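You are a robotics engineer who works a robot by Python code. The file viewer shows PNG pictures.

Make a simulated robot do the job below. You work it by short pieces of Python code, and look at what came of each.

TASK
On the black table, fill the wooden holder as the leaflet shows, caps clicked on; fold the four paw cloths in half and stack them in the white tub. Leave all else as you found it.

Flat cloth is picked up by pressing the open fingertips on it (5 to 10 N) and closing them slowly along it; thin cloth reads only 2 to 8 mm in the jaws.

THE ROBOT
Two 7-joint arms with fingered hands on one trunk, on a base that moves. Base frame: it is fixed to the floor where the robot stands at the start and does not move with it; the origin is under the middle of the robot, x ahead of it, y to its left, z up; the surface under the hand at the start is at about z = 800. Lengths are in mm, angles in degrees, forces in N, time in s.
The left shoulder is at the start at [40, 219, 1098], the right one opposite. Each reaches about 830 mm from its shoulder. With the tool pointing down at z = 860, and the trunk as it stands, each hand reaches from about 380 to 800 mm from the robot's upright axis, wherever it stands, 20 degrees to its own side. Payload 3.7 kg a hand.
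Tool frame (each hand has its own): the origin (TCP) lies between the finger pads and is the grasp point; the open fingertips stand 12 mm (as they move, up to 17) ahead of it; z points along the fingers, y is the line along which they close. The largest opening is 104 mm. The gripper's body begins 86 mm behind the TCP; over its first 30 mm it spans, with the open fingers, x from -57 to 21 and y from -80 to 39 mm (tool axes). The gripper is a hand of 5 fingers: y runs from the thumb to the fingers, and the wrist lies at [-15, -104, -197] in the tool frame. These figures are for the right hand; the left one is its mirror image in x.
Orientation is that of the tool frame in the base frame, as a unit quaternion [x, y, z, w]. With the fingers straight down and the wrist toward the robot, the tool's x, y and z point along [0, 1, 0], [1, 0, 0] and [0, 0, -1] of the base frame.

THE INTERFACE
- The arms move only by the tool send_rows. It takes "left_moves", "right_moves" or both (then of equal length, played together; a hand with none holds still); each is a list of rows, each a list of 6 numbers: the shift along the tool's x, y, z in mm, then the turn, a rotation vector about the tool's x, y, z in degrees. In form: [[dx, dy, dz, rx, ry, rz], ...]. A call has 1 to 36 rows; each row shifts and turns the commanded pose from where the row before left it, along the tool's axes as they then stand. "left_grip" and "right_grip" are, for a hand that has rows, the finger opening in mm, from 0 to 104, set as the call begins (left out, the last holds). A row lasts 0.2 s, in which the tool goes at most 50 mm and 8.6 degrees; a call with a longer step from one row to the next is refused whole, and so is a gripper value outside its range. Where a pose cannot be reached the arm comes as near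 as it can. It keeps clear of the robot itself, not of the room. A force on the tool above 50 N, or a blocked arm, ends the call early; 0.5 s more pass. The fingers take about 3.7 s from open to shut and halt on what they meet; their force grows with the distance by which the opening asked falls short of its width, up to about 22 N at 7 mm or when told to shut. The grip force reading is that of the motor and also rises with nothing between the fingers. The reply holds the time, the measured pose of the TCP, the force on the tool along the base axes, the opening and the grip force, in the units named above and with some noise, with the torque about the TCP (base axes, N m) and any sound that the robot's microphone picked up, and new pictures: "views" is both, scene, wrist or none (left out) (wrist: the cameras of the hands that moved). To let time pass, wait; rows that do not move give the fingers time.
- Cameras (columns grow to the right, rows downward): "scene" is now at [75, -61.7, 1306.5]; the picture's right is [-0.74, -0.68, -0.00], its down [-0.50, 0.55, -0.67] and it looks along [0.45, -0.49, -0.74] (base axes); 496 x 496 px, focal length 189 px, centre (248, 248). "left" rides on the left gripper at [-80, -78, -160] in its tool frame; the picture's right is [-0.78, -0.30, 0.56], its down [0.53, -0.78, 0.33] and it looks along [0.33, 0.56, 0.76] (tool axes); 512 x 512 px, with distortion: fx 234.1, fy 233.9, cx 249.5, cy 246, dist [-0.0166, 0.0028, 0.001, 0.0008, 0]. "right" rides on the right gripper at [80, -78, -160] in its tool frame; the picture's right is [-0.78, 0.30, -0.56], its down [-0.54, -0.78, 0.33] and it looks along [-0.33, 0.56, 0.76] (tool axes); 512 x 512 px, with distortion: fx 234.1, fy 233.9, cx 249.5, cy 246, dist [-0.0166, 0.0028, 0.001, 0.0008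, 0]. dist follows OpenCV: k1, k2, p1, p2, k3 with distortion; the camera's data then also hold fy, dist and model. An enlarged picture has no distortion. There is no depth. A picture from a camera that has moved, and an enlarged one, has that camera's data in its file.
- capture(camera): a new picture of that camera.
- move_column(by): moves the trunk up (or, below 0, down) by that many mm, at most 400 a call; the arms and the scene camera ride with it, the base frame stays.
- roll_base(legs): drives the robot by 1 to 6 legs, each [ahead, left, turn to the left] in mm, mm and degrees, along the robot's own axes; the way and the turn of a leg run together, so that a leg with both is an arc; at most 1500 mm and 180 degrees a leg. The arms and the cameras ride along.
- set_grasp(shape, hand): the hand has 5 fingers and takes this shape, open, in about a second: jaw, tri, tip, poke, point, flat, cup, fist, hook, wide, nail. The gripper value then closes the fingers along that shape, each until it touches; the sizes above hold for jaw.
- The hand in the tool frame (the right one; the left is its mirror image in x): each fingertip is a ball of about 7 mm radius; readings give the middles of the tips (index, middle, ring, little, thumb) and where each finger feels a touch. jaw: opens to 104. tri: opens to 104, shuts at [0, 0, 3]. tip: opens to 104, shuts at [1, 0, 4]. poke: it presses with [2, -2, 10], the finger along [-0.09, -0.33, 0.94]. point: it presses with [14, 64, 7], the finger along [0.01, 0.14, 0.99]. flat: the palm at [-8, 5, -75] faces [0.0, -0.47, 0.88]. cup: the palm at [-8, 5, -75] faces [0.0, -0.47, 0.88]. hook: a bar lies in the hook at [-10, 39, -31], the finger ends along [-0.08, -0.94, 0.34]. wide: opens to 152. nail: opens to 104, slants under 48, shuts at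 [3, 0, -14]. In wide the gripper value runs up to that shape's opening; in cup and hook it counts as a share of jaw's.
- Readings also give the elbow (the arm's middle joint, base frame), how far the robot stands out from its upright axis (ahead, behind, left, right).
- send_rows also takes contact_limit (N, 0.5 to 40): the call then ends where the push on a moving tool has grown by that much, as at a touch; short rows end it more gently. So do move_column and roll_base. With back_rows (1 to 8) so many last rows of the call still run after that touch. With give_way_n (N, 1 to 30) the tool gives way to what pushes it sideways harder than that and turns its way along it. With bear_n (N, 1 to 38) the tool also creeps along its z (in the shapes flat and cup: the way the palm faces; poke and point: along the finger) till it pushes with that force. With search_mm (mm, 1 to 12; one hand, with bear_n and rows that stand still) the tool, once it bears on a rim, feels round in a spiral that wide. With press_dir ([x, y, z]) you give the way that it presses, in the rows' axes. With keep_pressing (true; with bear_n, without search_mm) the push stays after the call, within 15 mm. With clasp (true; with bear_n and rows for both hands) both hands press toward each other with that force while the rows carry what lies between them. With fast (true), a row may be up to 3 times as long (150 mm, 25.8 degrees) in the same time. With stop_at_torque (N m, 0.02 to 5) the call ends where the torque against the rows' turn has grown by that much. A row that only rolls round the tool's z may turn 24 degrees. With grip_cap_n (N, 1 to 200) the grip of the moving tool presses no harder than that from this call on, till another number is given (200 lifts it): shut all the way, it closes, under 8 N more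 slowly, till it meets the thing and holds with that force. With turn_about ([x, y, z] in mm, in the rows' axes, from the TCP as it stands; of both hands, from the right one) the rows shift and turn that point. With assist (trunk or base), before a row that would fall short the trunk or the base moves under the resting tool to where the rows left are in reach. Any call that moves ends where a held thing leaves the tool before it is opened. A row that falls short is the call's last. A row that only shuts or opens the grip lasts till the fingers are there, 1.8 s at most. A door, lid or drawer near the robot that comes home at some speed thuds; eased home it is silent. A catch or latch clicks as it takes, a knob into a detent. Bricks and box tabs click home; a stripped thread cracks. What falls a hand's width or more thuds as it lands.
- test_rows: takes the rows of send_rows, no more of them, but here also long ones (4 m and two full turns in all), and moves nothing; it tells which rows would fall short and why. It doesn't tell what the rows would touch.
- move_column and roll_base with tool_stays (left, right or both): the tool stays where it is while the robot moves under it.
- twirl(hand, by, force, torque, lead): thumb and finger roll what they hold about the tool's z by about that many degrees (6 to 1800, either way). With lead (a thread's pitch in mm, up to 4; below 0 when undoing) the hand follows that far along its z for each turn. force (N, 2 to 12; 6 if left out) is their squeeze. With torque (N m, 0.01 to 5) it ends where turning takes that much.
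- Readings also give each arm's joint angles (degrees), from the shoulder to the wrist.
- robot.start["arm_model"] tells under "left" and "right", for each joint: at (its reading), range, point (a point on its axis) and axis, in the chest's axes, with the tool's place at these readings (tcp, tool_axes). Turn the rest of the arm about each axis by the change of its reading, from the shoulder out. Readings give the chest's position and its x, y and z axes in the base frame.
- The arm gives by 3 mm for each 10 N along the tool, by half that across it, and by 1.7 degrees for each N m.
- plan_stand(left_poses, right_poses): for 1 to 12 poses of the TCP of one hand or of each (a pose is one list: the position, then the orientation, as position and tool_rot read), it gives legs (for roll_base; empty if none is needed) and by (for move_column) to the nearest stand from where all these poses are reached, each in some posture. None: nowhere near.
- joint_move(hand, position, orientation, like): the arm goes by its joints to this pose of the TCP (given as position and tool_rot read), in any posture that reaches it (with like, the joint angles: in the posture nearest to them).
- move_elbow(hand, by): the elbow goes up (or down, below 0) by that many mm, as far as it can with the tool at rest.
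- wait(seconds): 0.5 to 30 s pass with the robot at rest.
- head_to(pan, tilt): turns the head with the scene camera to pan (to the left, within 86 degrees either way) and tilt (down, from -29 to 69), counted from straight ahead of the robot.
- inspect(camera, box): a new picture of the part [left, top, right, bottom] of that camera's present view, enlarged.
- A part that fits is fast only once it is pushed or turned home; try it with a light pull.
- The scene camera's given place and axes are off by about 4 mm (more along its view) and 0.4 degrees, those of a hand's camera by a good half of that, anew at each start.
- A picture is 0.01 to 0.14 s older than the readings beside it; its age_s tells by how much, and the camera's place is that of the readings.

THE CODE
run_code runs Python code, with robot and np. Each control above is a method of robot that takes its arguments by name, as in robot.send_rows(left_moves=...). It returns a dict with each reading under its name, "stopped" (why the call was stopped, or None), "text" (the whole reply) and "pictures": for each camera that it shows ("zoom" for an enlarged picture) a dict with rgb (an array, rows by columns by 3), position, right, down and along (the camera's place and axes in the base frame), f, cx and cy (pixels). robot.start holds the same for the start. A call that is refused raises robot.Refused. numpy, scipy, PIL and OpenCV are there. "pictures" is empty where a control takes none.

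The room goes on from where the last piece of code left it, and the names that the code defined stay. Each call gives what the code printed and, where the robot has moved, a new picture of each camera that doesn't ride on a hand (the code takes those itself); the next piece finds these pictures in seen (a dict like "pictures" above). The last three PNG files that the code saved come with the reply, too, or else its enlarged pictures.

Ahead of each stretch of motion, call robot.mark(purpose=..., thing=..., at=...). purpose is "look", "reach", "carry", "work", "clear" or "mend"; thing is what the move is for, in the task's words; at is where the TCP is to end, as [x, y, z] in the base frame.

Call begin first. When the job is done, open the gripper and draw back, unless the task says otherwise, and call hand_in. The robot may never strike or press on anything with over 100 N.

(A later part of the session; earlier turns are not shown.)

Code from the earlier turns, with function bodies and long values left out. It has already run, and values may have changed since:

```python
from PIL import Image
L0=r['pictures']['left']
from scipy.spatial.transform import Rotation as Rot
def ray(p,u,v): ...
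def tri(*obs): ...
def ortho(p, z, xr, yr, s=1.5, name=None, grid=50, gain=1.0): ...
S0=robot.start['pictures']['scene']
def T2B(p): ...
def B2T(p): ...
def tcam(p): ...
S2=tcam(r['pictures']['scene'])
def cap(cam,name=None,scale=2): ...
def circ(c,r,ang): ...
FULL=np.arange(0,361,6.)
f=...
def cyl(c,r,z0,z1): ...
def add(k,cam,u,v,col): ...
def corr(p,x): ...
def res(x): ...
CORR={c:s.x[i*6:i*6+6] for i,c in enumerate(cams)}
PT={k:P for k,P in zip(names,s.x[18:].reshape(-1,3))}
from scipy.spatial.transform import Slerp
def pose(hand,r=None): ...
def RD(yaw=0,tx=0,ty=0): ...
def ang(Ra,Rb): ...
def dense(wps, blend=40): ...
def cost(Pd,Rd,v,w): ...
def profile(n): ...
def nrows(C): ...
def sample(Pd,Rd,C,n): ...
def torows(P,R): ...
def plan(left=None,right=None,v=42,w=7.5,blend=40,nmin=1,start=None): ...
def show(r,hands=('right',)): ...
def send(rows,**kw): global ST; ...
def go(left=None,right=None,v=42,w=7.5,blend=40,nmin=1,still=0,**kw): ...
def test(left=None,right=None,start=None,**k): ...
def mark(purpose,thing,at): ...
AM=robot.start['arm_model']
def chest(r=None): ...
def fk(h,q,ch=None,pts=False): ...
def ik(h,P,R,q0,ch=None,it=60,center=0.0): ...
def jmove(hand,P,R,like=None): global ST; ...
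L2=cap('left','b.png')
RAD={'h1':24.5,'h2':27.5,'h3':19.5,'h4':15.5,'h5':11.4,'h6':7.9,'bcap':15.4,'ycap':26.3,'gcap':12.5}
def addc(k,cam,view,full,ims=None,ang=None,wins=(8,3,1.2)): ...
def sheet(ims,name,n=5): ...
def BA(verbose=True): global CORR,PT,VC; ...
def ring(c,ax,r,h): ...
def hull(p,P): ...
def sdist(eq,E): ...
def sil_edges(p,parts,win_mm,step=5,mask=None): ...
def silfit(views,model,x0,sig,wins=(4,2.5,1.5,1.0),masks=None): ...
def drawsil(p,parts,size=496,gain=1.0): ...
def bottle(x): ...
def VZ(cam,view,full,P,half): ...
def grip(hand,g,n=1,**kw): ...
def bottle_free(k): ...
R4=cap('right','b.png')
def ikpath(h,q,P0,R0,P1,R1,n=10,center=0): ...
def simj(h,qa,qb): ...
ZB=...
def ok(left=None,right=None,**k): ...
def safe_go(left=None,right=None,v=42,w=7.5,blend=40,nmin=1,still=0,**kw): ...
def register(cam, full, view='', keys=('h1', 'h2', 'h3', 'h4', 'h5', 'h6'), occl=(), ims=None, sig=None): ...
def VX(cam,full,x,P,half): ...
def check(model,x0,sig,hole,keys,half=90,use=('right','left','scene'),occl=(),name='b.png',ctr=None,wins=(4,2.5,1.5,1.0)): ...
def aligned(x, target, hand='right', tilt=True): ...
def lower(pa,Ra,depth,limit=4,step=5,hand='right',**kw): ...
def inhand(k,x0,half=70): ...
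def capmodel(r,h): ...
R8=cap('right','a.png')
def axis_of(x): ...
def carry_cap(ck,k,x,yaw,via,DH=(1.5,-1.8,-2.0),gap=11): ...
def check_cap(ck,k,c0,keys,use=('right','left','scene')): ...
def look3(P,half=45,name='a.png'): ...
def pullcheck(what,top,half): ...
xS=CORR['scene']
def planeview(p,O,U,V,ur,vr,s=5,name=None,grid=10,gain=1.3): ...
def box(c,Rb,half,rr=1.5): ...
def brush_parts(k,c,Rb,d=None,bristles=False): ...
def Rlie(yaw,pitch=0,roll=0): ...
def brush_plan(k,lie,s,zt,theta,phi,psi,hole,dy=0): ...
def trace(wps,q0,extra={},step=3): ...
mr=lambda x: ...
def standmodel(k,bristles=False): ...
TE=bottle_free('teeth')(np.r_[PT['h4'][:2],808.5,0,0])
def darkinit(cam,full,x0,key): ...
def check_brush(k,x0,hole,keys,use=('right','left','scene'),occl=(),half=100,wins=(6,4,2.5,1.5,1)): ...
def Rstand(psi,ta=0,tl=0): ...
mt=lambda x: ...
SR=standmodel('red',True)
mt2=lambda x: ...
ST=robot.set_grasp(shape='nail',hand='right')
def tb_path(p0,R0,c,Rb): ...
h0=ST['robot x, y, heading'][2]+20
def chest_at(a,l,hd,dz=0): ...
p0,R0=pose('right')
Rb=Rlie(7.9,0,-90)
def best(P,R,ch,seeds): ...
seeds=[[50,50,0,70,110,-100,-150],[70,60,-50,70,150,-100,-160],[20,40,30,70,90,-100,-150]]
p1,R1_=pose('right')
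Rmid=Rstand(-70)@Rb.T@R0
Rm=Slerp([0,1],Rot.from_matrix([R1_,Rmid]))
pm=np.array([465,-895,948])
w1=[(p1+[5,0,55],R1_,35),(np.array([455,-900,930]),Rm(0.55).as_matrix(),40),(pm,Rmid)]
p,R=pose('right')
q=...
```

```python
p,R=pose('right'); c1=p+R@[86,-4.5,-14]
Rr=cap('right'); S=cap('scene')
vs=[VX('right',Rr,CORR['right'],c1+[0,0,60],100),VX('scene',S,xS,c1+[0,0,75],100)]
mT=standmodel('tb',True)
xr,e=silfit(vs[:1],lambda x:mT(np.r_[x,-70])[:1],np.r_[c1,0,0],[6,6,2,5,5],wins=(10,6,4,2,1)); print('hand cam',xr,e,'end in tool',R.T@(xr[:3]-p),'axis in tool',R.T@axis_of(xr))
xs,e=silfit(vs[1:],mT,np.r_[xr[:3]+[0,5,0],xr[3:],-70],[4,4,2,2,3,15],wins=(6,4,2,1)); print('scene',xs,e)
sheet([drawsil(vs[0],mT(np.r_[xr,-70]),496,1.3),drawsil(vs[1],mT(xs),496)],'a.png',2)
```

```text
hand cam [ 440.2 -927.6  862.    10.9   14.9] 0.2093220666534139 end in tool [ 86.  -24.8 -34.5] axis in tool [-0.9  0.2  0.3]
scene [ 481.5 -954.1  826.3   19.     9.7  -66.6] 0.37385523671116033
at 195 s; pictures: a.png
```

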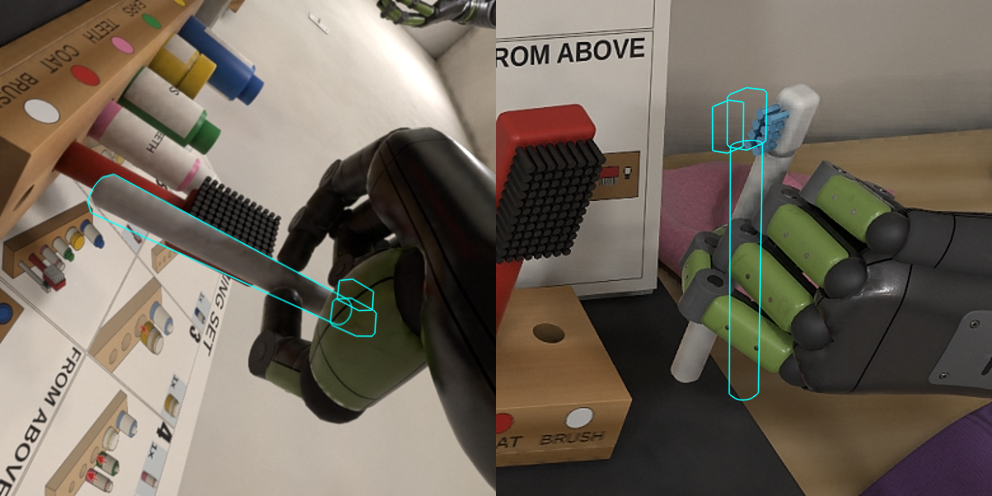

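```python
pin=p+R@[3,-4.5,-14]
o,d=ray(vs[0],101,194); t=np.linspace(120,220,1001); Pn=o+t[:,None]*d; err=np.abs(np.linalg.norm(Pn-pin,axis=1)-83)
idx=[i for i in range(1,1000) if err[i]<err[i-1] and err[i]<=err[i+1]]
for i in idx: print('end cand',Pn[i],R.T@(Pn[i]-p),err[i])
print('tri',tri((vs[0],101,194),(vs[1],190,375)),'nominal',c1)
sheet([drawsil(v,mT(np.r_[c1,0,0,-70]),496,1.3) for v in vs],'a.png',2)
```

```text
end cand [ 458.  -911.1  861.3] [ 86.8 -14.5 -12.5] 1.4083887760192368
tri (array([ 464.1, -905.5,  860.7]), [0.4, 0.4]) nominal [ 453.5 -902.   862.1]
at 195 s; pictures: a.png
```

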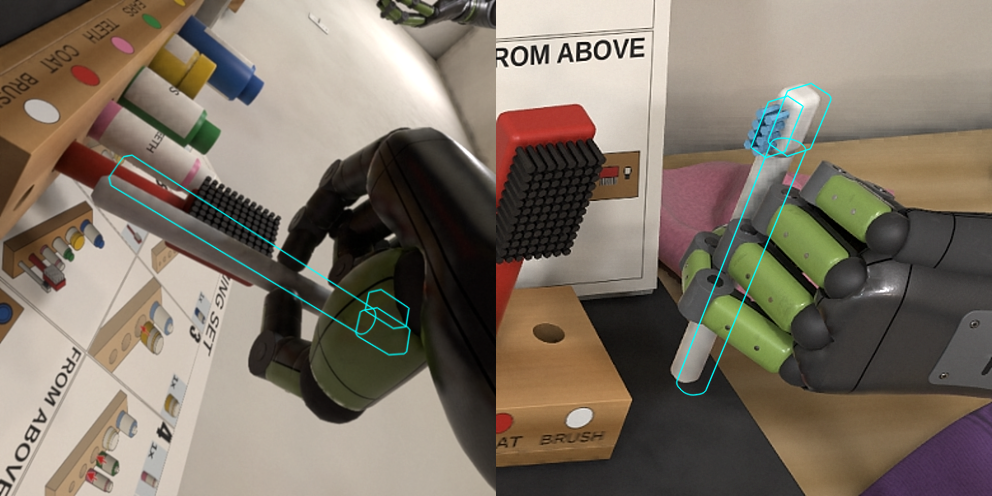

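```python
def base_now():
    return B2T([*ST['robot x, y, heading'][:2],0])[:2], ST['robot x, y, heading'][2]+20
def leg_to(a,l,hd):
    b,h=base_now(); d=np.array([a,l])-b; dt=hd-h; k=1 if abs(dt)<1e-3 else np.radians(dt/2)/np.sin(np.radians(dt/2))
    v=Rot.from_euler('z',-(h+dt/2),degrees=True).as_matrix()[:2,:2]@d*k
    return [float(v[0]),float(v[1]),float(dt)]
def drive(a,l,hd,**kw):
    global ST
    lg=leg_to(a,l,hd); ST=robot.roll_base(legs=[lg],**kw); show(ST,('left','right')); print('leg',np.array(lg),'base',*base_now(),'elbows',B2T(ST['left_elbow']),B2T(ST['right_elbow']),ST['stands out'])
endt=np.array([86.8,-14.5,-12.5]); et=np.array([3,-4.5,-14])-endt; et/=np.linalg.norm(et)
bt=np.array([0,1,0.])-et*et[1]; bt/=np.linalg.norm(bt); Rbt=np.stack([np.cross(bt,et),bt,et],1)
for PSI in(-30,-25,-20):
    Rf=Rstand(PSI)@Rbt.T; t6=PT['h6']+[0,0,18]-Rf@endt
    for st in((5,-685,10),(15,-690,10)):
        b=best(t6-[0,0,45],Rf,chest_at(*st),seeds); print(PSI,st,b and (round(b[0]),b[1].round(0),b[2].round(0)),'cam',t6-[0,0,47]+Rf@[80,-78,-160])
drive(10,-686,10,tool_stays='right')
```

```text
-30 (5, -685, 10) (11, array([  23.,   27.,   16.,   75.,  115., -104., -158.]), array([  235., -1015.,   849.])) cam [  504.2 -1027.5   810.2]
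-30 (15, -690, 10) (12, array([  20.,   27.,   16.,   78.,  116., -103., -157.]), array([  236., -1020.,   843.])) cam [  504.2 -1027.5   810.2]
-25 (5, -685, 10) (6, array([  26.,   28.,   13.,   69.,  117., -109., -160.]), array([  251., -1017.,   860.])) cam [  518.2 -1029.1   810.2]
-25 (15, -690, 10) (7, array([  24.,   28.,   13.,   73.,  117., -108., -158.]), array([  252., -1022.,   853.])) cam [  518.2 -1029.1   810.2]
-20 (5, -685, 10) (1, array([  30.,   29.,   10.,   63.,  118., -114., -162.]), array([  268., -1017.,   872.])) cam [  532.2 -1029.5   810.2]
-20 (15, -690, 10) (2, array([  28.,   29.,   10.,   67.,  119., -113., -160.]), array([  268., -1022.,   865.])) cam [  532.2 -1029.5   810.2]
left p [ 440.5 -266.5 1060. ] eul [  0.1   0.2 -41.3] F [-0.1  0.2 -0.3] open 103.7 grip 0.1 q [ 87.  63. -55.  84. 103. -90. -27.]
right p [ 461.9 -898.5  948.5] eul [-90.    0.2 107.6] F [-0.4 -1.4  2.1] open 6.1 grip 6.0 q [ -25.   35.   31.  129.  113.  -47. -148.]
t 199.9 stopped None ['right_touch: [[1.8, 1.3, -10.4], -, -, -, [3.5, -11.0, -11.3]]']
leg [ 107.4 -155.6    8.9] base [  11.1 -686.4] 9.9 elbows [ 123.8 -167.9 1102.9] [   34.3 -1102.9   863. ] [570.0, 380.0, 560.0, 480.0]
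at 200 s; pictures: scene
```

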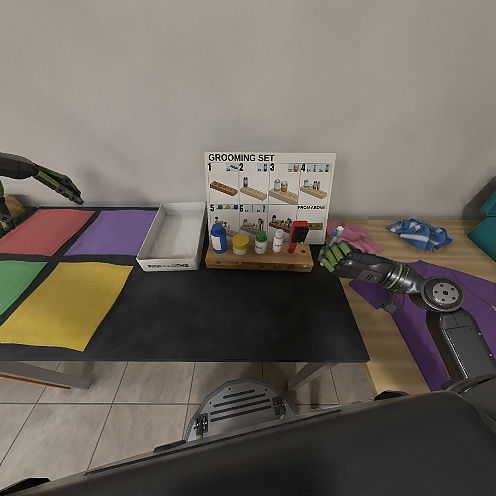

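```python
S=cap('scene'); L=cap('left')
VC['s3']=darkinit('scene',S,CORR['scene'],'h6')-CORR['scene']; print(VC['s3'])
xS=register('scene',S,'s3',('h6',))
vv=[VX('scene',S,xS,[530,-829,890],110),VX('left',L,CORR['left']+VC['left2'],[530,-829,890],110)]
xr,e=silfit(vv[:1],SR,[532,-828.6,808,-4,-1,5],[.5,.5,.5,2,2,5]); print(xr,e)
sheet([drawsil(v,SR(xr)+[circ(PT['h6'],RAD['h6'],FULL)]+TE,496,1.1) for v in vv],'a.png',2)
PSI=-23; Rf=Rstand(PSI)@Rbt.T; t6=PT['h6']+[0,-4,18]-Rf@endt
p,R=pose('right'); Rm=Slerp([0,1],Rot.from_matrix([R,Rf]))
w2=[(t6+[-12,-38,6],Rm(0.8).as_matrix(),25),(t6,Rf)]
print(t6,ok(right=w2+[(t6-[0,0,48],Rf)],v=30,w=6))
q=trace([(p,R)]+w2+[(t6-[0,0,48],Rf)],ST['right_joint angles'],{'end':endt},2)
```

```text
[ 0.2 -0.6  0.   0.   0.   0. ]
scene reg [-0.05  0.11 -0.08  0.    0.   -0.  ] 0.09 {'h6': 60}
[ 533.9 -828.8  805.1   -4.6   -1.6    7.1] 0.27471745923741264
[ 531.6 -858.3  943. ] ['every row is in reach']
0 [ 462. -899.  948.] cam [  333. -1021.   869.] wr [  305. -1057.   964.] end [ 454. -916.  862.] q [ -18.   25.   34.  128.  105.  -59. -143.] el [   46. -1052.   827.] 0.0
2 [ 472. -898.  949.] cam [  358. -1035.   869.] wr [  336. -1074.   964.] end [ 466. -916.  862.] q [  -8.   22.   35.  121.  106.  -73. -143.] el [   90. -1030.   812.] 0.0
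4 [ 493. -897.  949.] cam [  410. -1055.   868.] wr [  401. -1100.   963.] end [ 488. -914.  862.] q [   4.   26.   32.  106.  113.  -87. -145.] el [  151. -1038.   822.] 0.0
6 [ 513. -897.  949.] cam [  466. -1067.   867.] wr [  470. -1115.   960.] end [ 509. -912.  862.] q [  16.   30.   25.   89.  118. -100. -148.] el [  209. -1044.   846.] 0.0
8 [ 530. -863.  933.] cam [  519. -1038.   848.] wr [  536. -1086.   940.] end [ 528. -877.  846.] q [  28.   29.   14.   74.  119. -109. -153.] el [  259. -1027.   866.] 0.0
10 [ 532. -858.  895.] cam [  524. -1033.   809.] wr [  542. -1081.   901.] end [ 529. -873.  807.] q [  27.   28.   12.   68.  117. -111. -161.] el [  258. -1022.   862.] 0.0
at 200 s; pictures: scene, a.png
```

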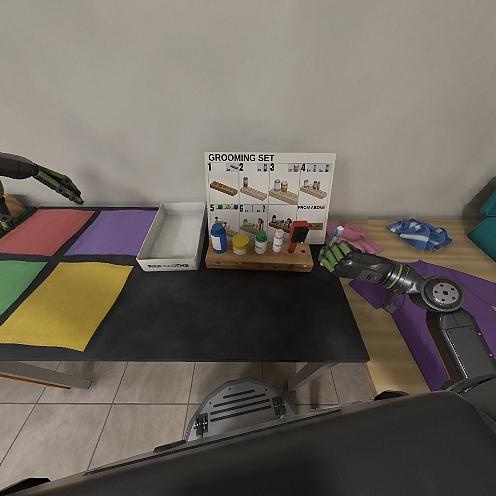

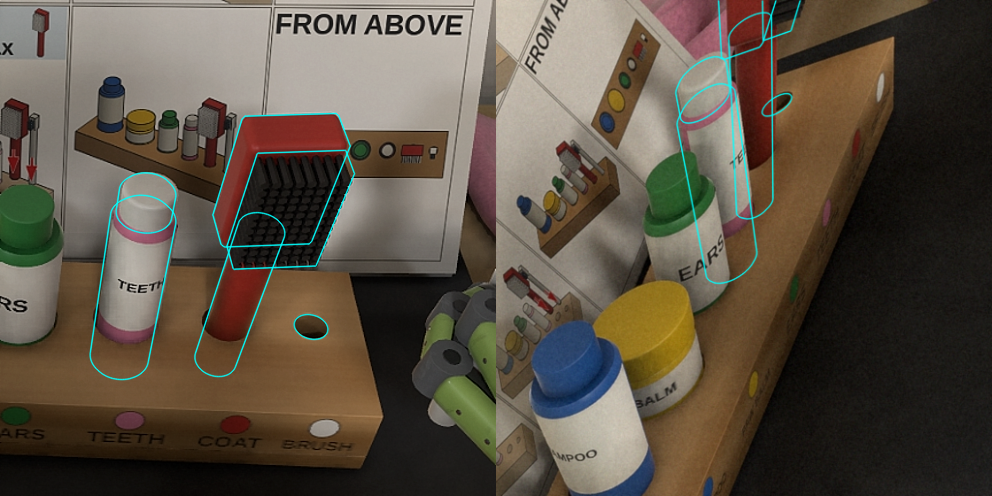

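```python
t6=PT['h6']+[0,-13,15]-Rf@endt
w2=[(t6+[-12,-30,8],Rm(0.8).as_matrix(),25),(t6,Rf)]
safe_go(right=w2,v=30,w=6,still=1); print('elbow',B2T(ST['right_elbow']),ST['right_fingertips'])
p,R=pose('right'); c1=p+R@endt
Rr=cap('right','c.png'); S=cap('scene'); L=cap('left')
vs=[VX('right',Rr,CORR['right'],c1+[0,0,40],90),VX('scene',S,xS,c1+[0,0,60],100),VX('left',L,CORR['left']+VC['left2'],c1+[0,0,30],70)]
sheet([drawsil(v,mT(np.r_[c1,0,0,PSI])+[circ(PT['h6'],RAD['h6'],FULL)],496,1.2) for v in vs],'a.png',3)
```

```text
right p [ 531.6 -867.7  939.7] eul [-88.5  -6.8 154.4] F [ 1.6 -1.4 -0.3] open 6.1 grip 6.4 q [  28.   41.   -1.   73.  133. -100. -159.]
t 202.4 stopped None ['right_touch: [[1.4, 0.2, -9.5], -, -, -, [1.7, -11.0, -11.9]]', "right joints allow a turn about the tool's z of: [200.0, -30.0]"]
elbow [  253.  -1078.6   893.8] [[3.3, 6.4, -12.6], [-8.3, -1.8, -59.1], [-24.6, -4.0, -65.3], [-37.3, -5.3, -70.0], [3.2, -15.9, -14.6]]
at 202 s; pictures: scene, c.png, a.png
```

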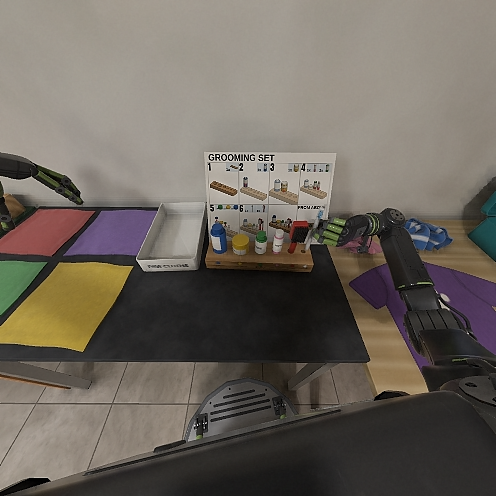

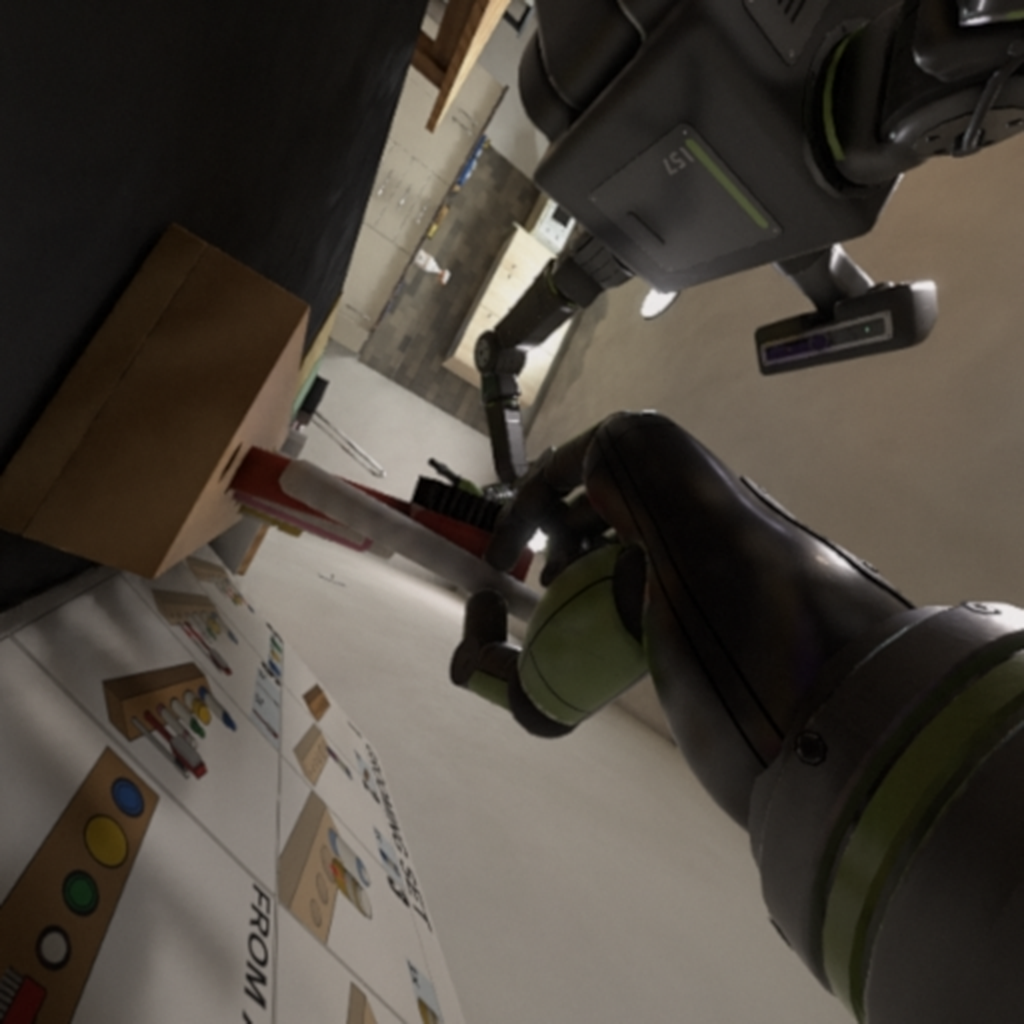

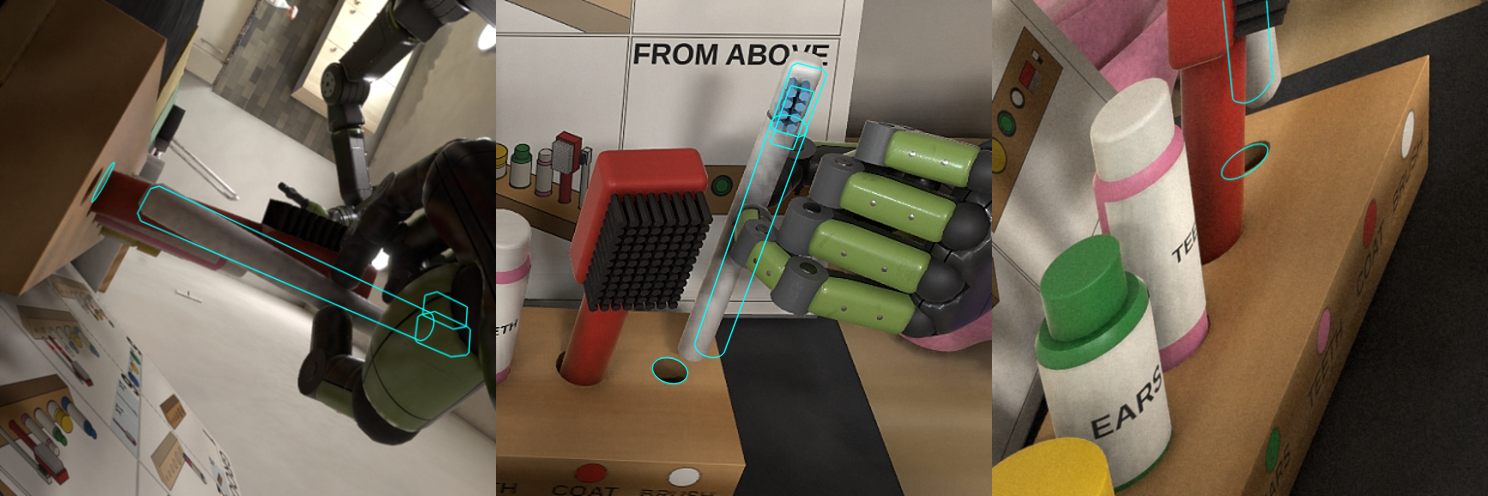

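```python
RB=SR(xr)
xL3=register('left',L,'left2',('h6',),RB[:1])
VC['tmp']=np.zeros(6); xR3=register('right',Rr,'tmp',('h6',))
vs=[VX('right',Rr,xR3,c1+[0,0,30],70),VX('scene',S,xS,c1+[0,0,55],90),VX('left',L,xL3,c1+[0,0,10],45)]
hm=lambda x:[np.vstack([ring(x[:3],axis_of(x),4.6,0),ring(x[:3],axis_of(x),6.6,2),ring(x[:3],axis_of(x),6.6,126)])]
x0=np.r_[c1+[-3,6.5,0],2,-2]
x,e=silfit(vs,hm,x0,[4,4,3,4,4],wins=(3.5,2.5,1.5,1)); print(x,e,'to hole',PT['h6']-x[:3])
for i in range(3): print('  ',silfit([v for j,v in enumerate(vs) if j!=i],hm,x,[3,3,3,3,3],(1.5,1))[0])
sheet([drawsil(v,mT(np.r_[x,PSI])+[circ(PT['h6'],RAD['h6'],FULL)],496,1.3) for v in vs],'a.png',3)
```

```text
left reg [-0.07  0.18  0.15 -0.05 -0.05 -0.  ] 0.06 {'h6': 32}
right reg [-0.89  0.26 -0.31 -0.1   0.57  1.93] 0.24 {'h6': 45}
[ 525.7 -874.3  851.6    4.4   -3.9] 0.34001790992100955 to hole [  3.5   5.5 -14.3]
   [ 525.8 -874.3  851.8    5.3   -4.4]
   [ 525.7 -874.7  851.4    5.    -4.5]
   [ 525.7 -874.3  851.9    5.2   -4.3]
at 202 s; pictures: a.png
```

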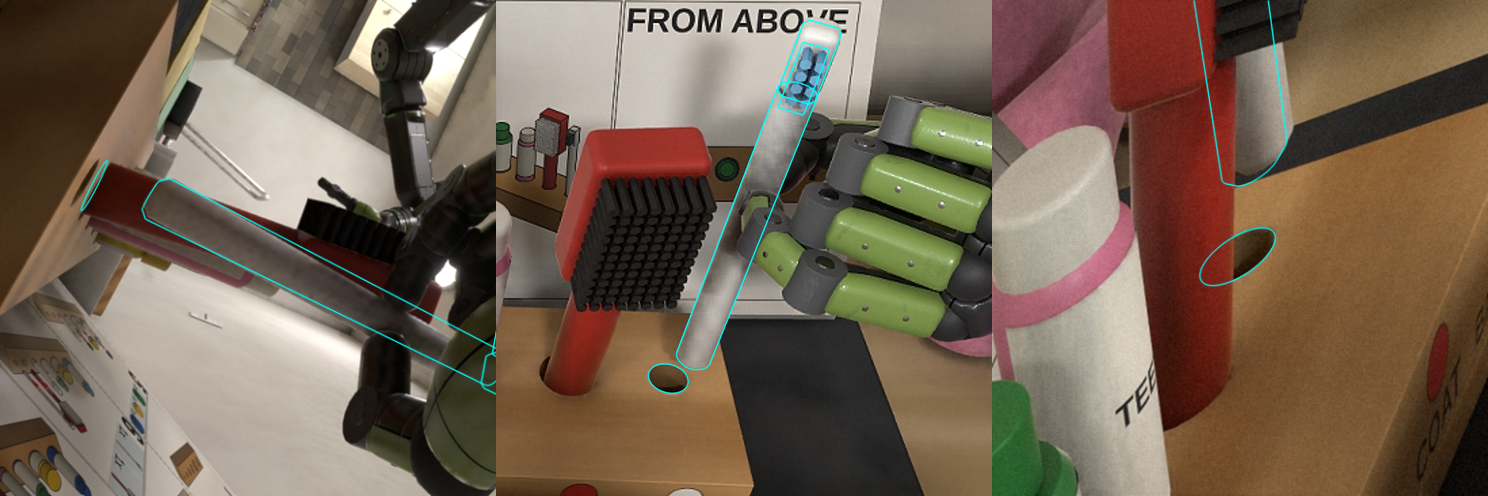

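```python
xa=np.r_[525.7,-874.4,851.7,5.0,-2.3]
pa,Ra=aligned(xa,PT['h6']+[0,0,4.5]); print(pa)
print(ok(right=[(pa,Ra,0),(pa-[0,0,35],Ra)],v=10,w=3))
safe_go(right=[(pa,Ra)],v=6,w=2.5,still=1)
c1=PT['h6']+[0,0,4.5]
Rr=cap('right'); S=cap('scene'); L=cap('left')
xS=register('scene',S,'s3',('h6',),hm(np.r_[c1,0,-2])); xL3=register('left',L,'left2',('h6',),RB[:1]+hm(np.r_[c1,0,-2]))
vs=[VX('scene',S,xS,c1+[0,0,55],90),VX('left',L,xL3,c1+[0,0,15],45)]
x,e=silfit(vs,hm,np.r_[c1,0,-2],[3,3,2,4,4],wins=(2.5,1.5,1)); print(x,e,'to hole',PT['h6']-x[:3])
vs+=[VX('scene',S,xS,c1,30),VX('right',Rr,CORR['right'],c1+[0,0,10],50)]
sheet([drawsil(v,mT(np.r_[x,PSI])+[circ(PT['h6'],RAD['h6'],FULL)],496,1.3) for v in vs],'a.png',2)
```

```text
[ 527.6 -858.5  929.7]
['every row is in reach']
right p [ 528.2 -858.2  929.3] eul [-88.7  -1.4 154.4] F [ 2.  -2.3  0.2] open 6.1 grip 5.6 q [  26.   40.   -1.   76.  130. -100. -164.]
t 203.6 stopped None ['right_touch: [[1.7, 1.3, -9.8], -, -, -, [1.8, -10.4, -12.0]]', "right joints allow a turn about the tool's z of: [200.0, -20.0]"]
scene reg [-0.02  0.03  0.03 -0.01 -0.01  0.  ] 0.03 {'h6': 31}
left reg [-0.11  0.08  0.14 -0.05 -0.04 -0.01] 0.04 {'h6': 22}
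[ 526.8 -865.1  844.4    0.    -2.9] 0.1426271555503478 to hole [ 2.5 -3.6 -7.1]
at 204 s; pictures: scene, a.png
```

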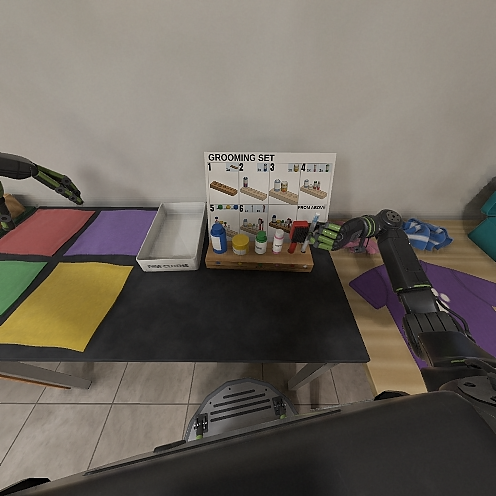

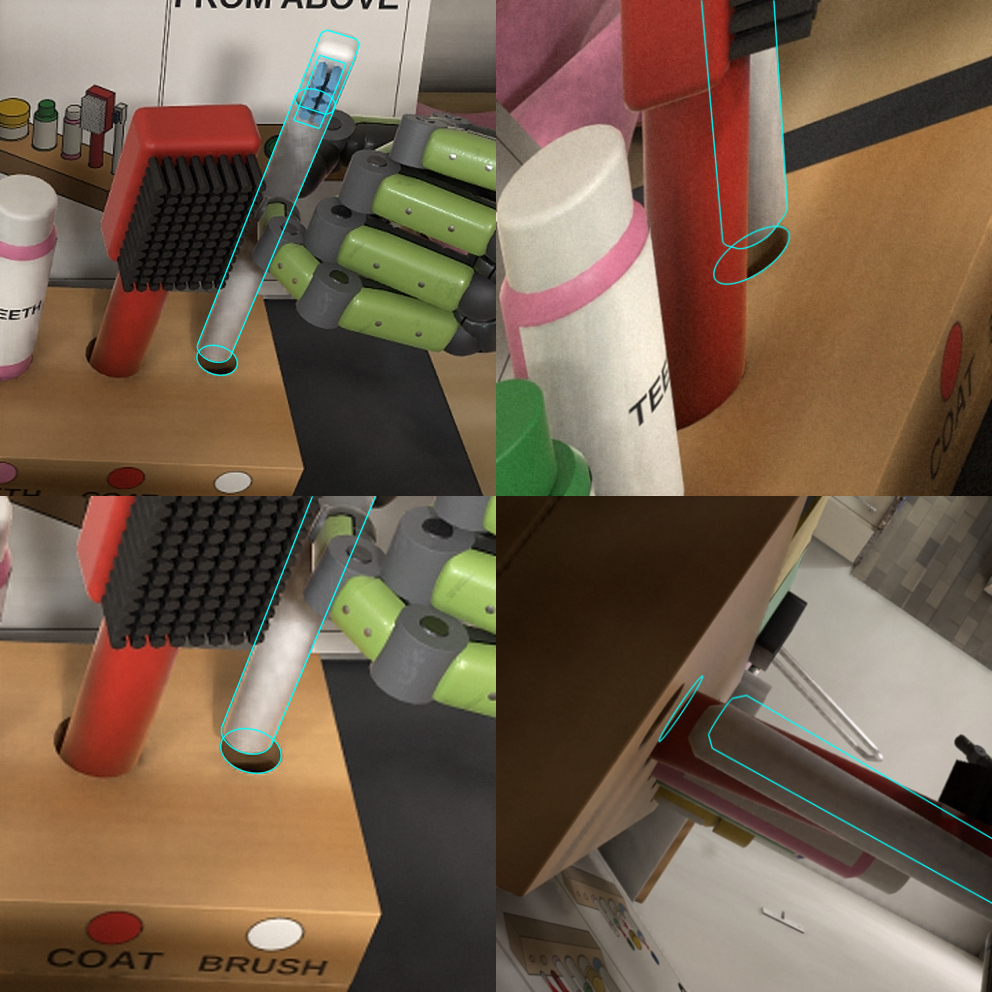

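```python
xa=np.r_[x[:3],0,-0.8]
pa,Ra=aligned(xa,PT['h6']+[0,0,3]); print(pa)
lower(pa,Ra,35,limit=2,step=4)
bz=pose('right')[0][2]-(pa[2]-840.4); print('bottom z',bz,ST['right_fingertips'])
look3(PT['h6']+[0,0,35],80)
```

```text
[ 530.7 -860.6  925.1]
right p [ 530.9 -860.3  892.1] eul [-88.1  -1.1 154.5] F [ 1.3 -2.   0.2] open 6.5 grip 6.0 q [  26.   39.   -3.   71.  128. -101. -169.]
t 206.6 stopped stopped in row 11 (right hand): the force on the tool changed by as much as was asked; the commanded pose now lies on the row's line, as far along as the tool got ['right_touch: [[2.1, 1.8, -10.2], -, -, -, [1.5, -11.3, -11.5]]', "right joints allow a turn about the tool's z of: [210.0, -10.0]", "stopped in row 11 (right hand): the force on the tool changed by as much as was asked; the commanded pose now lies on the row's line, as far along as the tool got"]
bottom z 807.3852178106758 [[3.3, 6.4, -12.6], [-8.3, -1.8, -59.1], [-24.6, -4.0, -65.3], [-37.3, -5.3, -70.0], [2.8, -15.6, -14.2]]
at 207 s; pictures: scene, a.png
```

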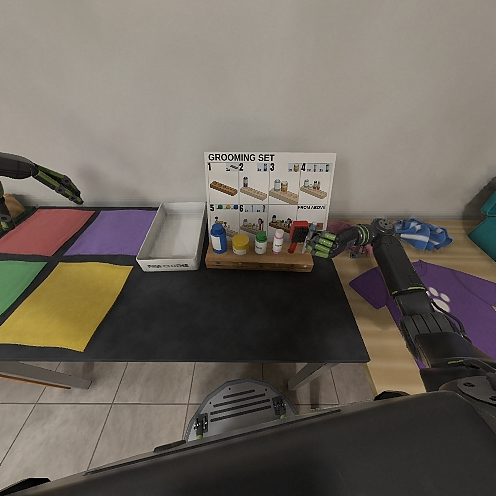

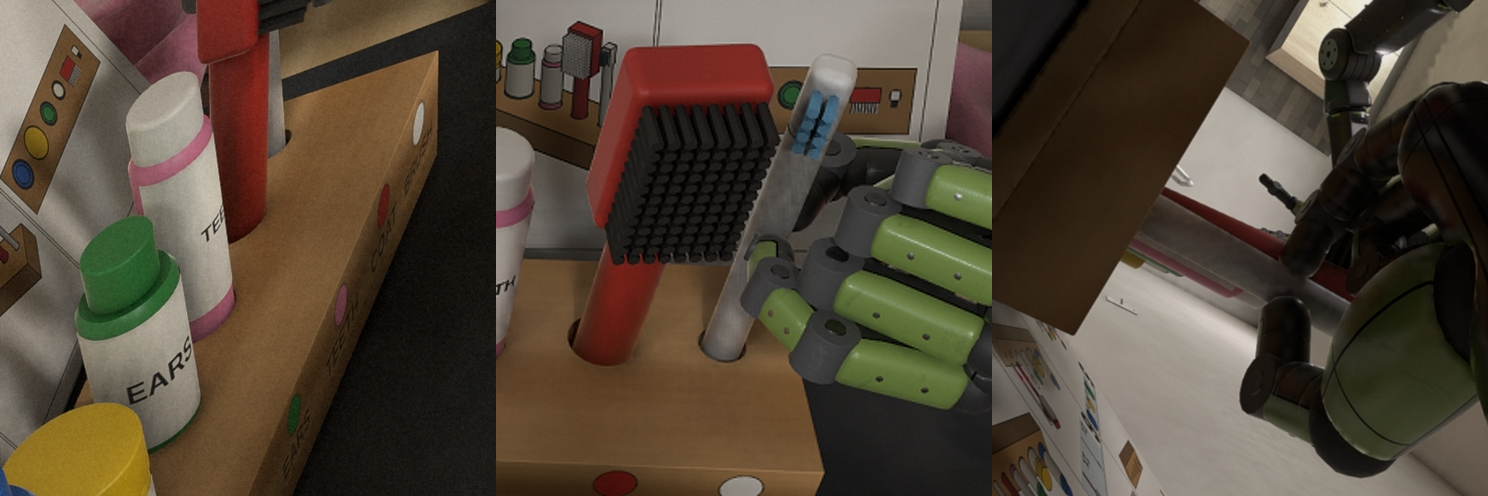

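```python
Sc=corr(cap('scene'),xS)
zt=VX('scene',cap('scene'),xS,[610,-430,830],200)
v2=corr(S2,CORR['scene']); v4=corr(R4,CORR['right']); v8=corr(R8,CORR['right']); vl=corr(L2,CORR['left']+VC['left2'])
cs={'fl':((79,217),(281,262)),'fr':((322,461),(472,478)),'br':((530,272),(622,325)),'bl':((395,124),(514,181))}
for k,(a,b) in cs.items(): print(k,*tri((v4,*f(a)),(v8,*f(b))))
im1=ortho(zt,862,(430,800),(-560,-300),2,None,grid=20,gain=1.1); im2=ortho(corr(ZB['tub_r'],CORR['right']),862,(430,800),(-560,-300),2,None,grid=20,gain=1.3)
Image.fromarray(np.hstack([im1,im2])).save('a.png')
zc=VX('scene',cap('scene'),xS,[500,-60,800],380)
ortho(corr(tcam(L0),CORR['left']),800,(200,860),(-360,260),1.5,'b.png',gain=1.3)
ortho(corr(tcam(S0),CORR['scene']),800,(200,860),(-560,260),1.3,'c.png',gain=1.2)
```

```text
fl [ 486.2 -345.8  843.2] [0.3, 0.3]
fr [ 480.3 -530.2  857.2] [2.7, 2.7]
br [ 784.5 -515.3  848.7] [3.7, 3.7]
bl [ 771.3 -336.5  850.7] [0.1, 0.1]
at 207 s; pictures: a.png, b.png, c.png
```

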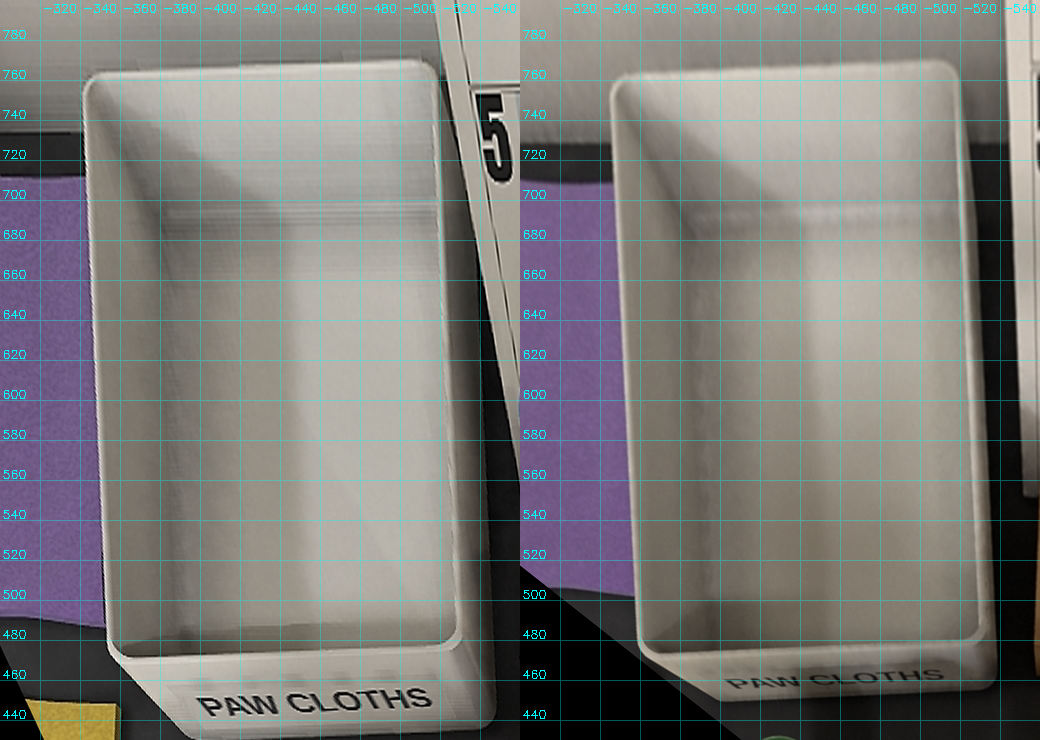

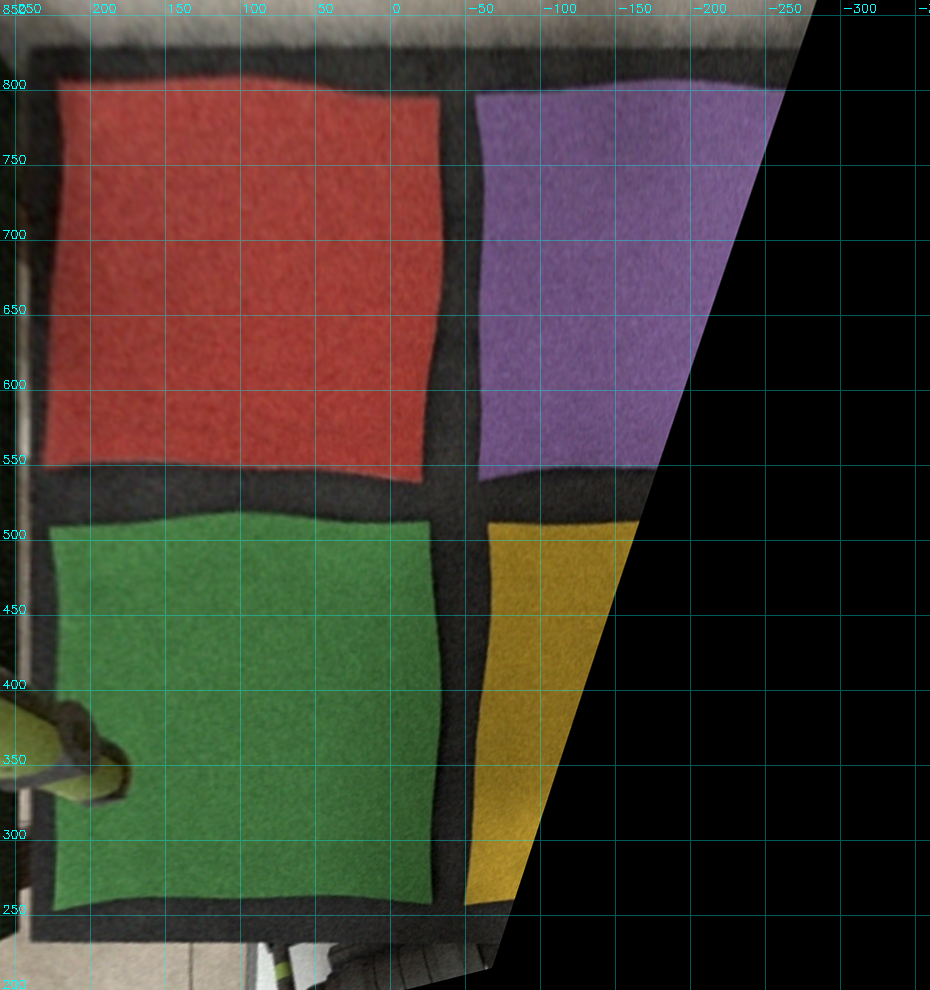

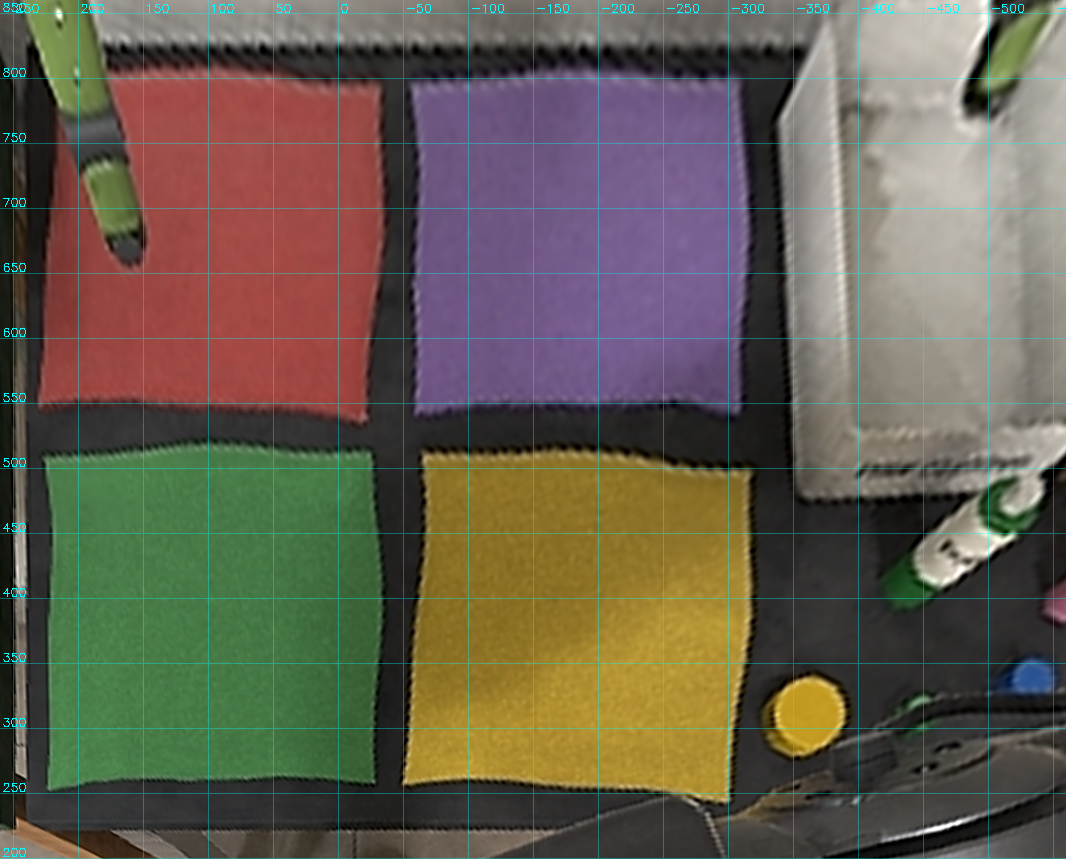

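```python
def RLh(phi,yaw=0,lean=0): return Rot.from_euler('z',yaw,degrees=True).as_matrix()@Rot.from_euler('x',lean,degrees=True).as_matrix()@RD(-90,0,phi)
def RRh(phi,yaw=0,lean=0): return Rot.from_euler('z',yaw,degrees=True).as_matrix()@Rot.from_euler('x',lean,degrees=True).as_matrix()@RD(90,0,-phi)
def best2(h,P,R,ch,seeds):
    rg=np.array(AM[h]['range']); b=None
    for s in seeds:
        q,e,el=ik(h,P,R,s,ch,it=30,center=0.8); q,e,el=ik(h,P,R,q,ch,it=15); m=np.minimum(q-rg[:,0],rg[:,1]-q).min()
        if e<1 and (b is None or m>b[0]): b=(m,q,el)
    return b
sl=[[80,40,-50,60,100,-80,-50]]; sr=[[60,40,-40,80,70,-80,-50]]
def fmt(b): return '-' if b is None else f'm{b[0]:.0f}{b[1].round(0).astype(int).tolist()}'
for st in((30,-330,-20),(30,-330,-30),(30,-280,-25),(30,-380,-25)):
    ch=chest_at(*st); print(st)
    for nm,pf,pn in(('yellow',[478,-190,810],[282,-177,810]),('purple',[775,-183,810],[577,-183,810]),('purple up',[735,-250,955],[537,-250,955]),('tub',[727,-470,825],[530,-478,825])):
        print('  ',nm,'L',*[f'{ph}:'+fmt(best2('left',pf,RLh(ph),ch,sl)) for ph in(10,25)],'R',fmt(best2('right',pn,RRh(10),ch,sr)))
```

```text
(30, -330, -20)
   yellow L 10:m21[29, 84, -44, 123, 93, -45, -44] 25:m12[25, 90, -49, 132, 68, -29, -30] R m13[59, -10, -90, 109, 50, -68, 3]
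   purple L 10:- 25:m48[57, 41, -34, 50, 83, -67, -90] R -
   purple up L 10:m29[79, 38, -49, 49, 89, -86, -66] 25:m43[72, 47, -48, 71, 86, -72, -63] R m8[85, -15, -69, 56, 91, -72, -45]
   tub L 10:m10[78, 1, -39, 12, 70, -65, -75] 25:m39[67, 16, -54, 52, 67, -55, -56] R m37[66, 14, -63, 71, 89, -75, -66]
(30, -330, -30)
   yellow L 10:m16[37, 103, -65, 128, 105, -27, -52] 25:m7[29, 108, -67, 137, 46, -12, -6] R m6[57, -17, -91, 104, 54, -68, -5]
   purple L 10:m35[59, 49, -31, 38, 87, -80, -88] 25:m51[41, 57, -25, 62, 89, -64, -85] R -
   purple up L 10:m31[73, 57, -47, 64, 95, -84, -61] 25:m46[63, 65, -43, 82, 90, -69, -59] R -
   tub L 10:m46[67, 26, -47, 48, 76, -67, -55] 25:m57[61, 34, -53, 68, 66, -55, -46] R m22[69, -1, -64, 56, 90, -77, -75]
(30, -280, -25)
   yellow L 10:m17[30, 83, -47, 127, 84, -43, -31] 25:m8[25, 88, -50, 136, 52, -33, -12] R m18[60, -5, -89, 114, 55, -67, -3]
   purple L 10:m28[67, 35, -35, 30, 81, -78, -87] 25:m52[53, 46, -35, 58, 83, -63, -81] R -
   purple up L 10:m32[78, 42, -49, 56, 89, -83, -59] 25:m45[71, 50, -49, 76, 84, -70, -56] R m8[85, -15, -68, 55, 93, -74, -51]
   tub L 10:m6[80, 1, -38, 8, 69, -62, -74] 25:m39[67, 16, -55, 50, 64, -53, -51] R m34[67, 11, -61, 62, 91, -79, -76]
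(30, -380, -25)
   yellow L 10:m21[42, 102, -68, 123, 115, -33, -66] 25:m13[33, 108, -69, 131, 95, -12, -59] R m0[55, -23, -91, 98, 50, -69, -2]
   purple L 10:m11[73, 39, -28, 13, 76, -84, -104] 25:m46[48, 52, -26, 53, 88, -69, -93] R -
   purple up L 10:m28[76, 52, -47, 56, 95, -87, -68] 25:m43[65, 61, -42, 76, 92, -72, -66] R -
   tub L 10:m45[67, 25, -47, 47, 78, -69, -60] 25:m56[61, 33, -52, 68, 69, -56, -52] R m25[68, 2, -66, 64, 88, -73, -65]
at 207 s; pictures: none, as the robot has not moved
```

```python
def emu(st):
    b,h=base_now(); Rz=Rot.from_euler('z',h-st[2],degrees=True).as_matrix()
    return lambda P,R:(np.r_[b,0]+Rz@(np.array(P,float)-[st[0],st[1],0]),Rz@R)
def testseq(Ls,Rs):
    rows={}
    for h,seq in(('left',Ls),('right',Rs)):
        p,R=pose(h); rows[h+'_moves']=torows(np.array([p]+[s[0] for s in seq]),np.array([R]+[s[1] for s in seq]))
    try: return [x[:330] for x in robot.test_rows(**rows)['text'].split('\n') if 'fingertips' not in x]
    except robot.Refused as e: return str(e)
p,R=pose('right'); pl,Rl=pose('left')
def seqs(st,pl1,pr1,pl2,pr2,plt,prt):
    E=emu(st); Ls=[(pl,Rl),(pl,Rl)]; Rs=[(p-R[:,2]*55+[0,0,25],R),(np.array([420,-850,1000]),RD(60,0,0))]
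    def add(a,b,ta,tb): Ls.append(E(a,RLh(ta))); Rs.append(E(b,RRh(tb)))
    add([478,-190,900],[282,-177,900],pl1,pr1); add([478,-190,810],[282,-177,810],pl1,pr1); add([520,-200,950],[324,-187,950],pl1,pr1)
    add([727,-325,955],[531,-333,955],plt,prt); add([727,-470,825],[531,-478,825],plt,prt); add([727,-460,900],[531,-468,900],plt,prt)
    add([770,-183,900],[577,-183,900],pl2,pr2); add([770,-183,810],[577,-183,810],pl2,pr2); add([750,-200,950],[557,-200,950],pl2,pr2)
    add([727,-325,955],[531,-333,955],plt,pr2); add([727,-470,825],[531,-478,825],plt,pr2)
    return Ls,Rs
for st in((30,-300,-15),(30,-280,-15),(20,-300,-18),(30,-260,-20),(40,-300,-10)):
    for t in((20,5,27,22,27,15),(10,0,30,25,30,15)):
        print(st,t,testseq(*seqs(st,*t)))
```

```text
(30, -300, -15) (20, 5, 27, 22, 27, 15) ['every row is in reach']
(30, -300, -15) (10, 0, 30, 25, 30, 15) ['every row is in reach']
(30, -280, -15) (20, 5, 27, 22, 27, 15) ['every row is in reach']
(30, -280, -15) (10, 0, 30, 25, 30, 15) ['every row is in reach']
(20, -300, -18) (20, 5, 27, 22, 27, 15) ['every row is in reach']
(20, -300, -18) (10, 0, 30, 25, 30, 15) ['every row is in reach']
(30, -260, -20) (20, 5, 27, 22, 27, 15) ['every row is in reach']
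(30, -260, -20) (10, 0, 30, 25, 30, 15) ['every row is in reach']
(40, -300, -10) (20, 5, 27, 22, 27, 15) ['every row is in reach']
(40, -300, -10) (10, 0, 30, 25, 30, 15) ['every row is in reach']
at 207 s; pictures: scene
```

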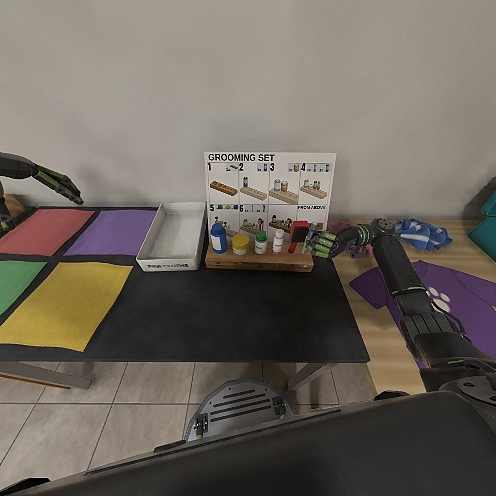

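```python
STAND=(30,-295,-15); E=emu(STAND)
p,R=pose('right'); PL,RLp=E([478,-190,915],RLh(20)); PR,RRp=E([282,-177,915],RRh(5)); print(PL,PR)
Rm=Slerp([0,1],Rot.from_matrix([R,RRp]))
wR=[(p-R[:,2]*55+[0,0,20],R,25),(np.array([430,-860,975]),Rm(0.45).as_matrix(),70),(PR,RRp)]
wL=[(PL,RLp)]
print(ok(wL,wR)); q=trace([(p,R)]+wR,ST['right_joint angles'],{},2)
mark('clear','toothbrush',p-R[:,2]*55+[0,0,20])
grip('right',32)
look3(PT['h6']+[0,0,50],90,'a.png')
```

```text
[ 373.1 -402.5  915. ] [ 189.9 -473.2  915. ]
['every row is in reach']
0 [ 531. -860.  892.] cam [  530. -1040.   816.] wr [  541. -1083.   912.] q [  26.   34.    5.   70.  121. -107. -167.] el [  252. -1048.   873.] 0.0
2 [ 513. -897.  909.] cam [  512. -1077.   833.] wr [  522. -1119.   929.] q [  24.   34.   14.   72.  120. -112. -162.] el [  243. -1054.   870.] 0.0
4 [ 480. -892.  936.] cam [  453. -1081.   893.] wr [  477. -1108.   991.] q [  16.   39.   17.   91.  122. -103. -141.] el [  210. -1083.   872.] 0.0
6 [ 451. -874.  958.] cam [  403. -1063.   955.] wr [  442. -1076.  1052.] q [  13.   47.   15.  106.  121.  -94. -121.] el [  196. -1114.   895.] 0.0
8 [ 411. -828.  969.] cam [  349. -1009.  1007.] wr [  403. -1010.  1097.] q [ 15.  55.   7. 122. 118. -82. -98.] el [  200. -1141.   930.] 0.0
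10 [ 366. -757.  959.] cam [ 299. -929. 1024.] wr [ 363. -924. 1108.] q [ 28.  58. -14. 134. 108. -71. -74.] el [  234. -1140.   957.] 0.0
12 [ 322. -687.  948.] cam [ 255. -846. 1038.] wr [ 327. -837. 1113.] q [ 50.  49. -41. 141.  91. -68. -45.] el [  303. -1093.   971.] 0.0
14 [ 279. -616.  937.] cam [ 213. -761. 1050.] wr [ 293. -749. 1116.] q [ 66.  33. -62. 139.  78. -69. -18.] el [  370. -1006.   997.] 0.0
16 [ 235. -546.  926.] cam [ 174. -674. 1060.] wr [ 262. -660. 1116.] q [ 77.  15. -75. 131.  72. -68.   2.] el [ 401. -905. 1034.] 0.0
18 [ 198. -486.  917.] cam [ 144. -599. 1066.] wr [ 237. -584. 1113.] q [ 83.   1. -82. 119.  74. -65.  12.] el [ 398. -825. 1062.] 0.0
19 [ 190. -473.  915.] cam [ 138. -583. 1067.] wr [ 232. -568. 1113.] q [ 84.  -2. -83. 116.  75. -64.  14.] el [ 394. -809. 1070.] 0.0
right p [ 530.6 -861.1  892. ] eul [-88.1  -1.1 154.5] F [ 1.3 -2.3  0.6] open 32.7 grip 0.1 q [  26.   39.   -3.   71.  128. -101. -170.]
t 207.9 stopped None ['left_mean force: [0.14, 0.17, -0.2]', 'right_mean force: [0.65, -2.46, 0.52]', "right joints allow a turn about the tool's z of: [210.0, -10.0]"]
at 208 s; pictures: scene, a.png
```

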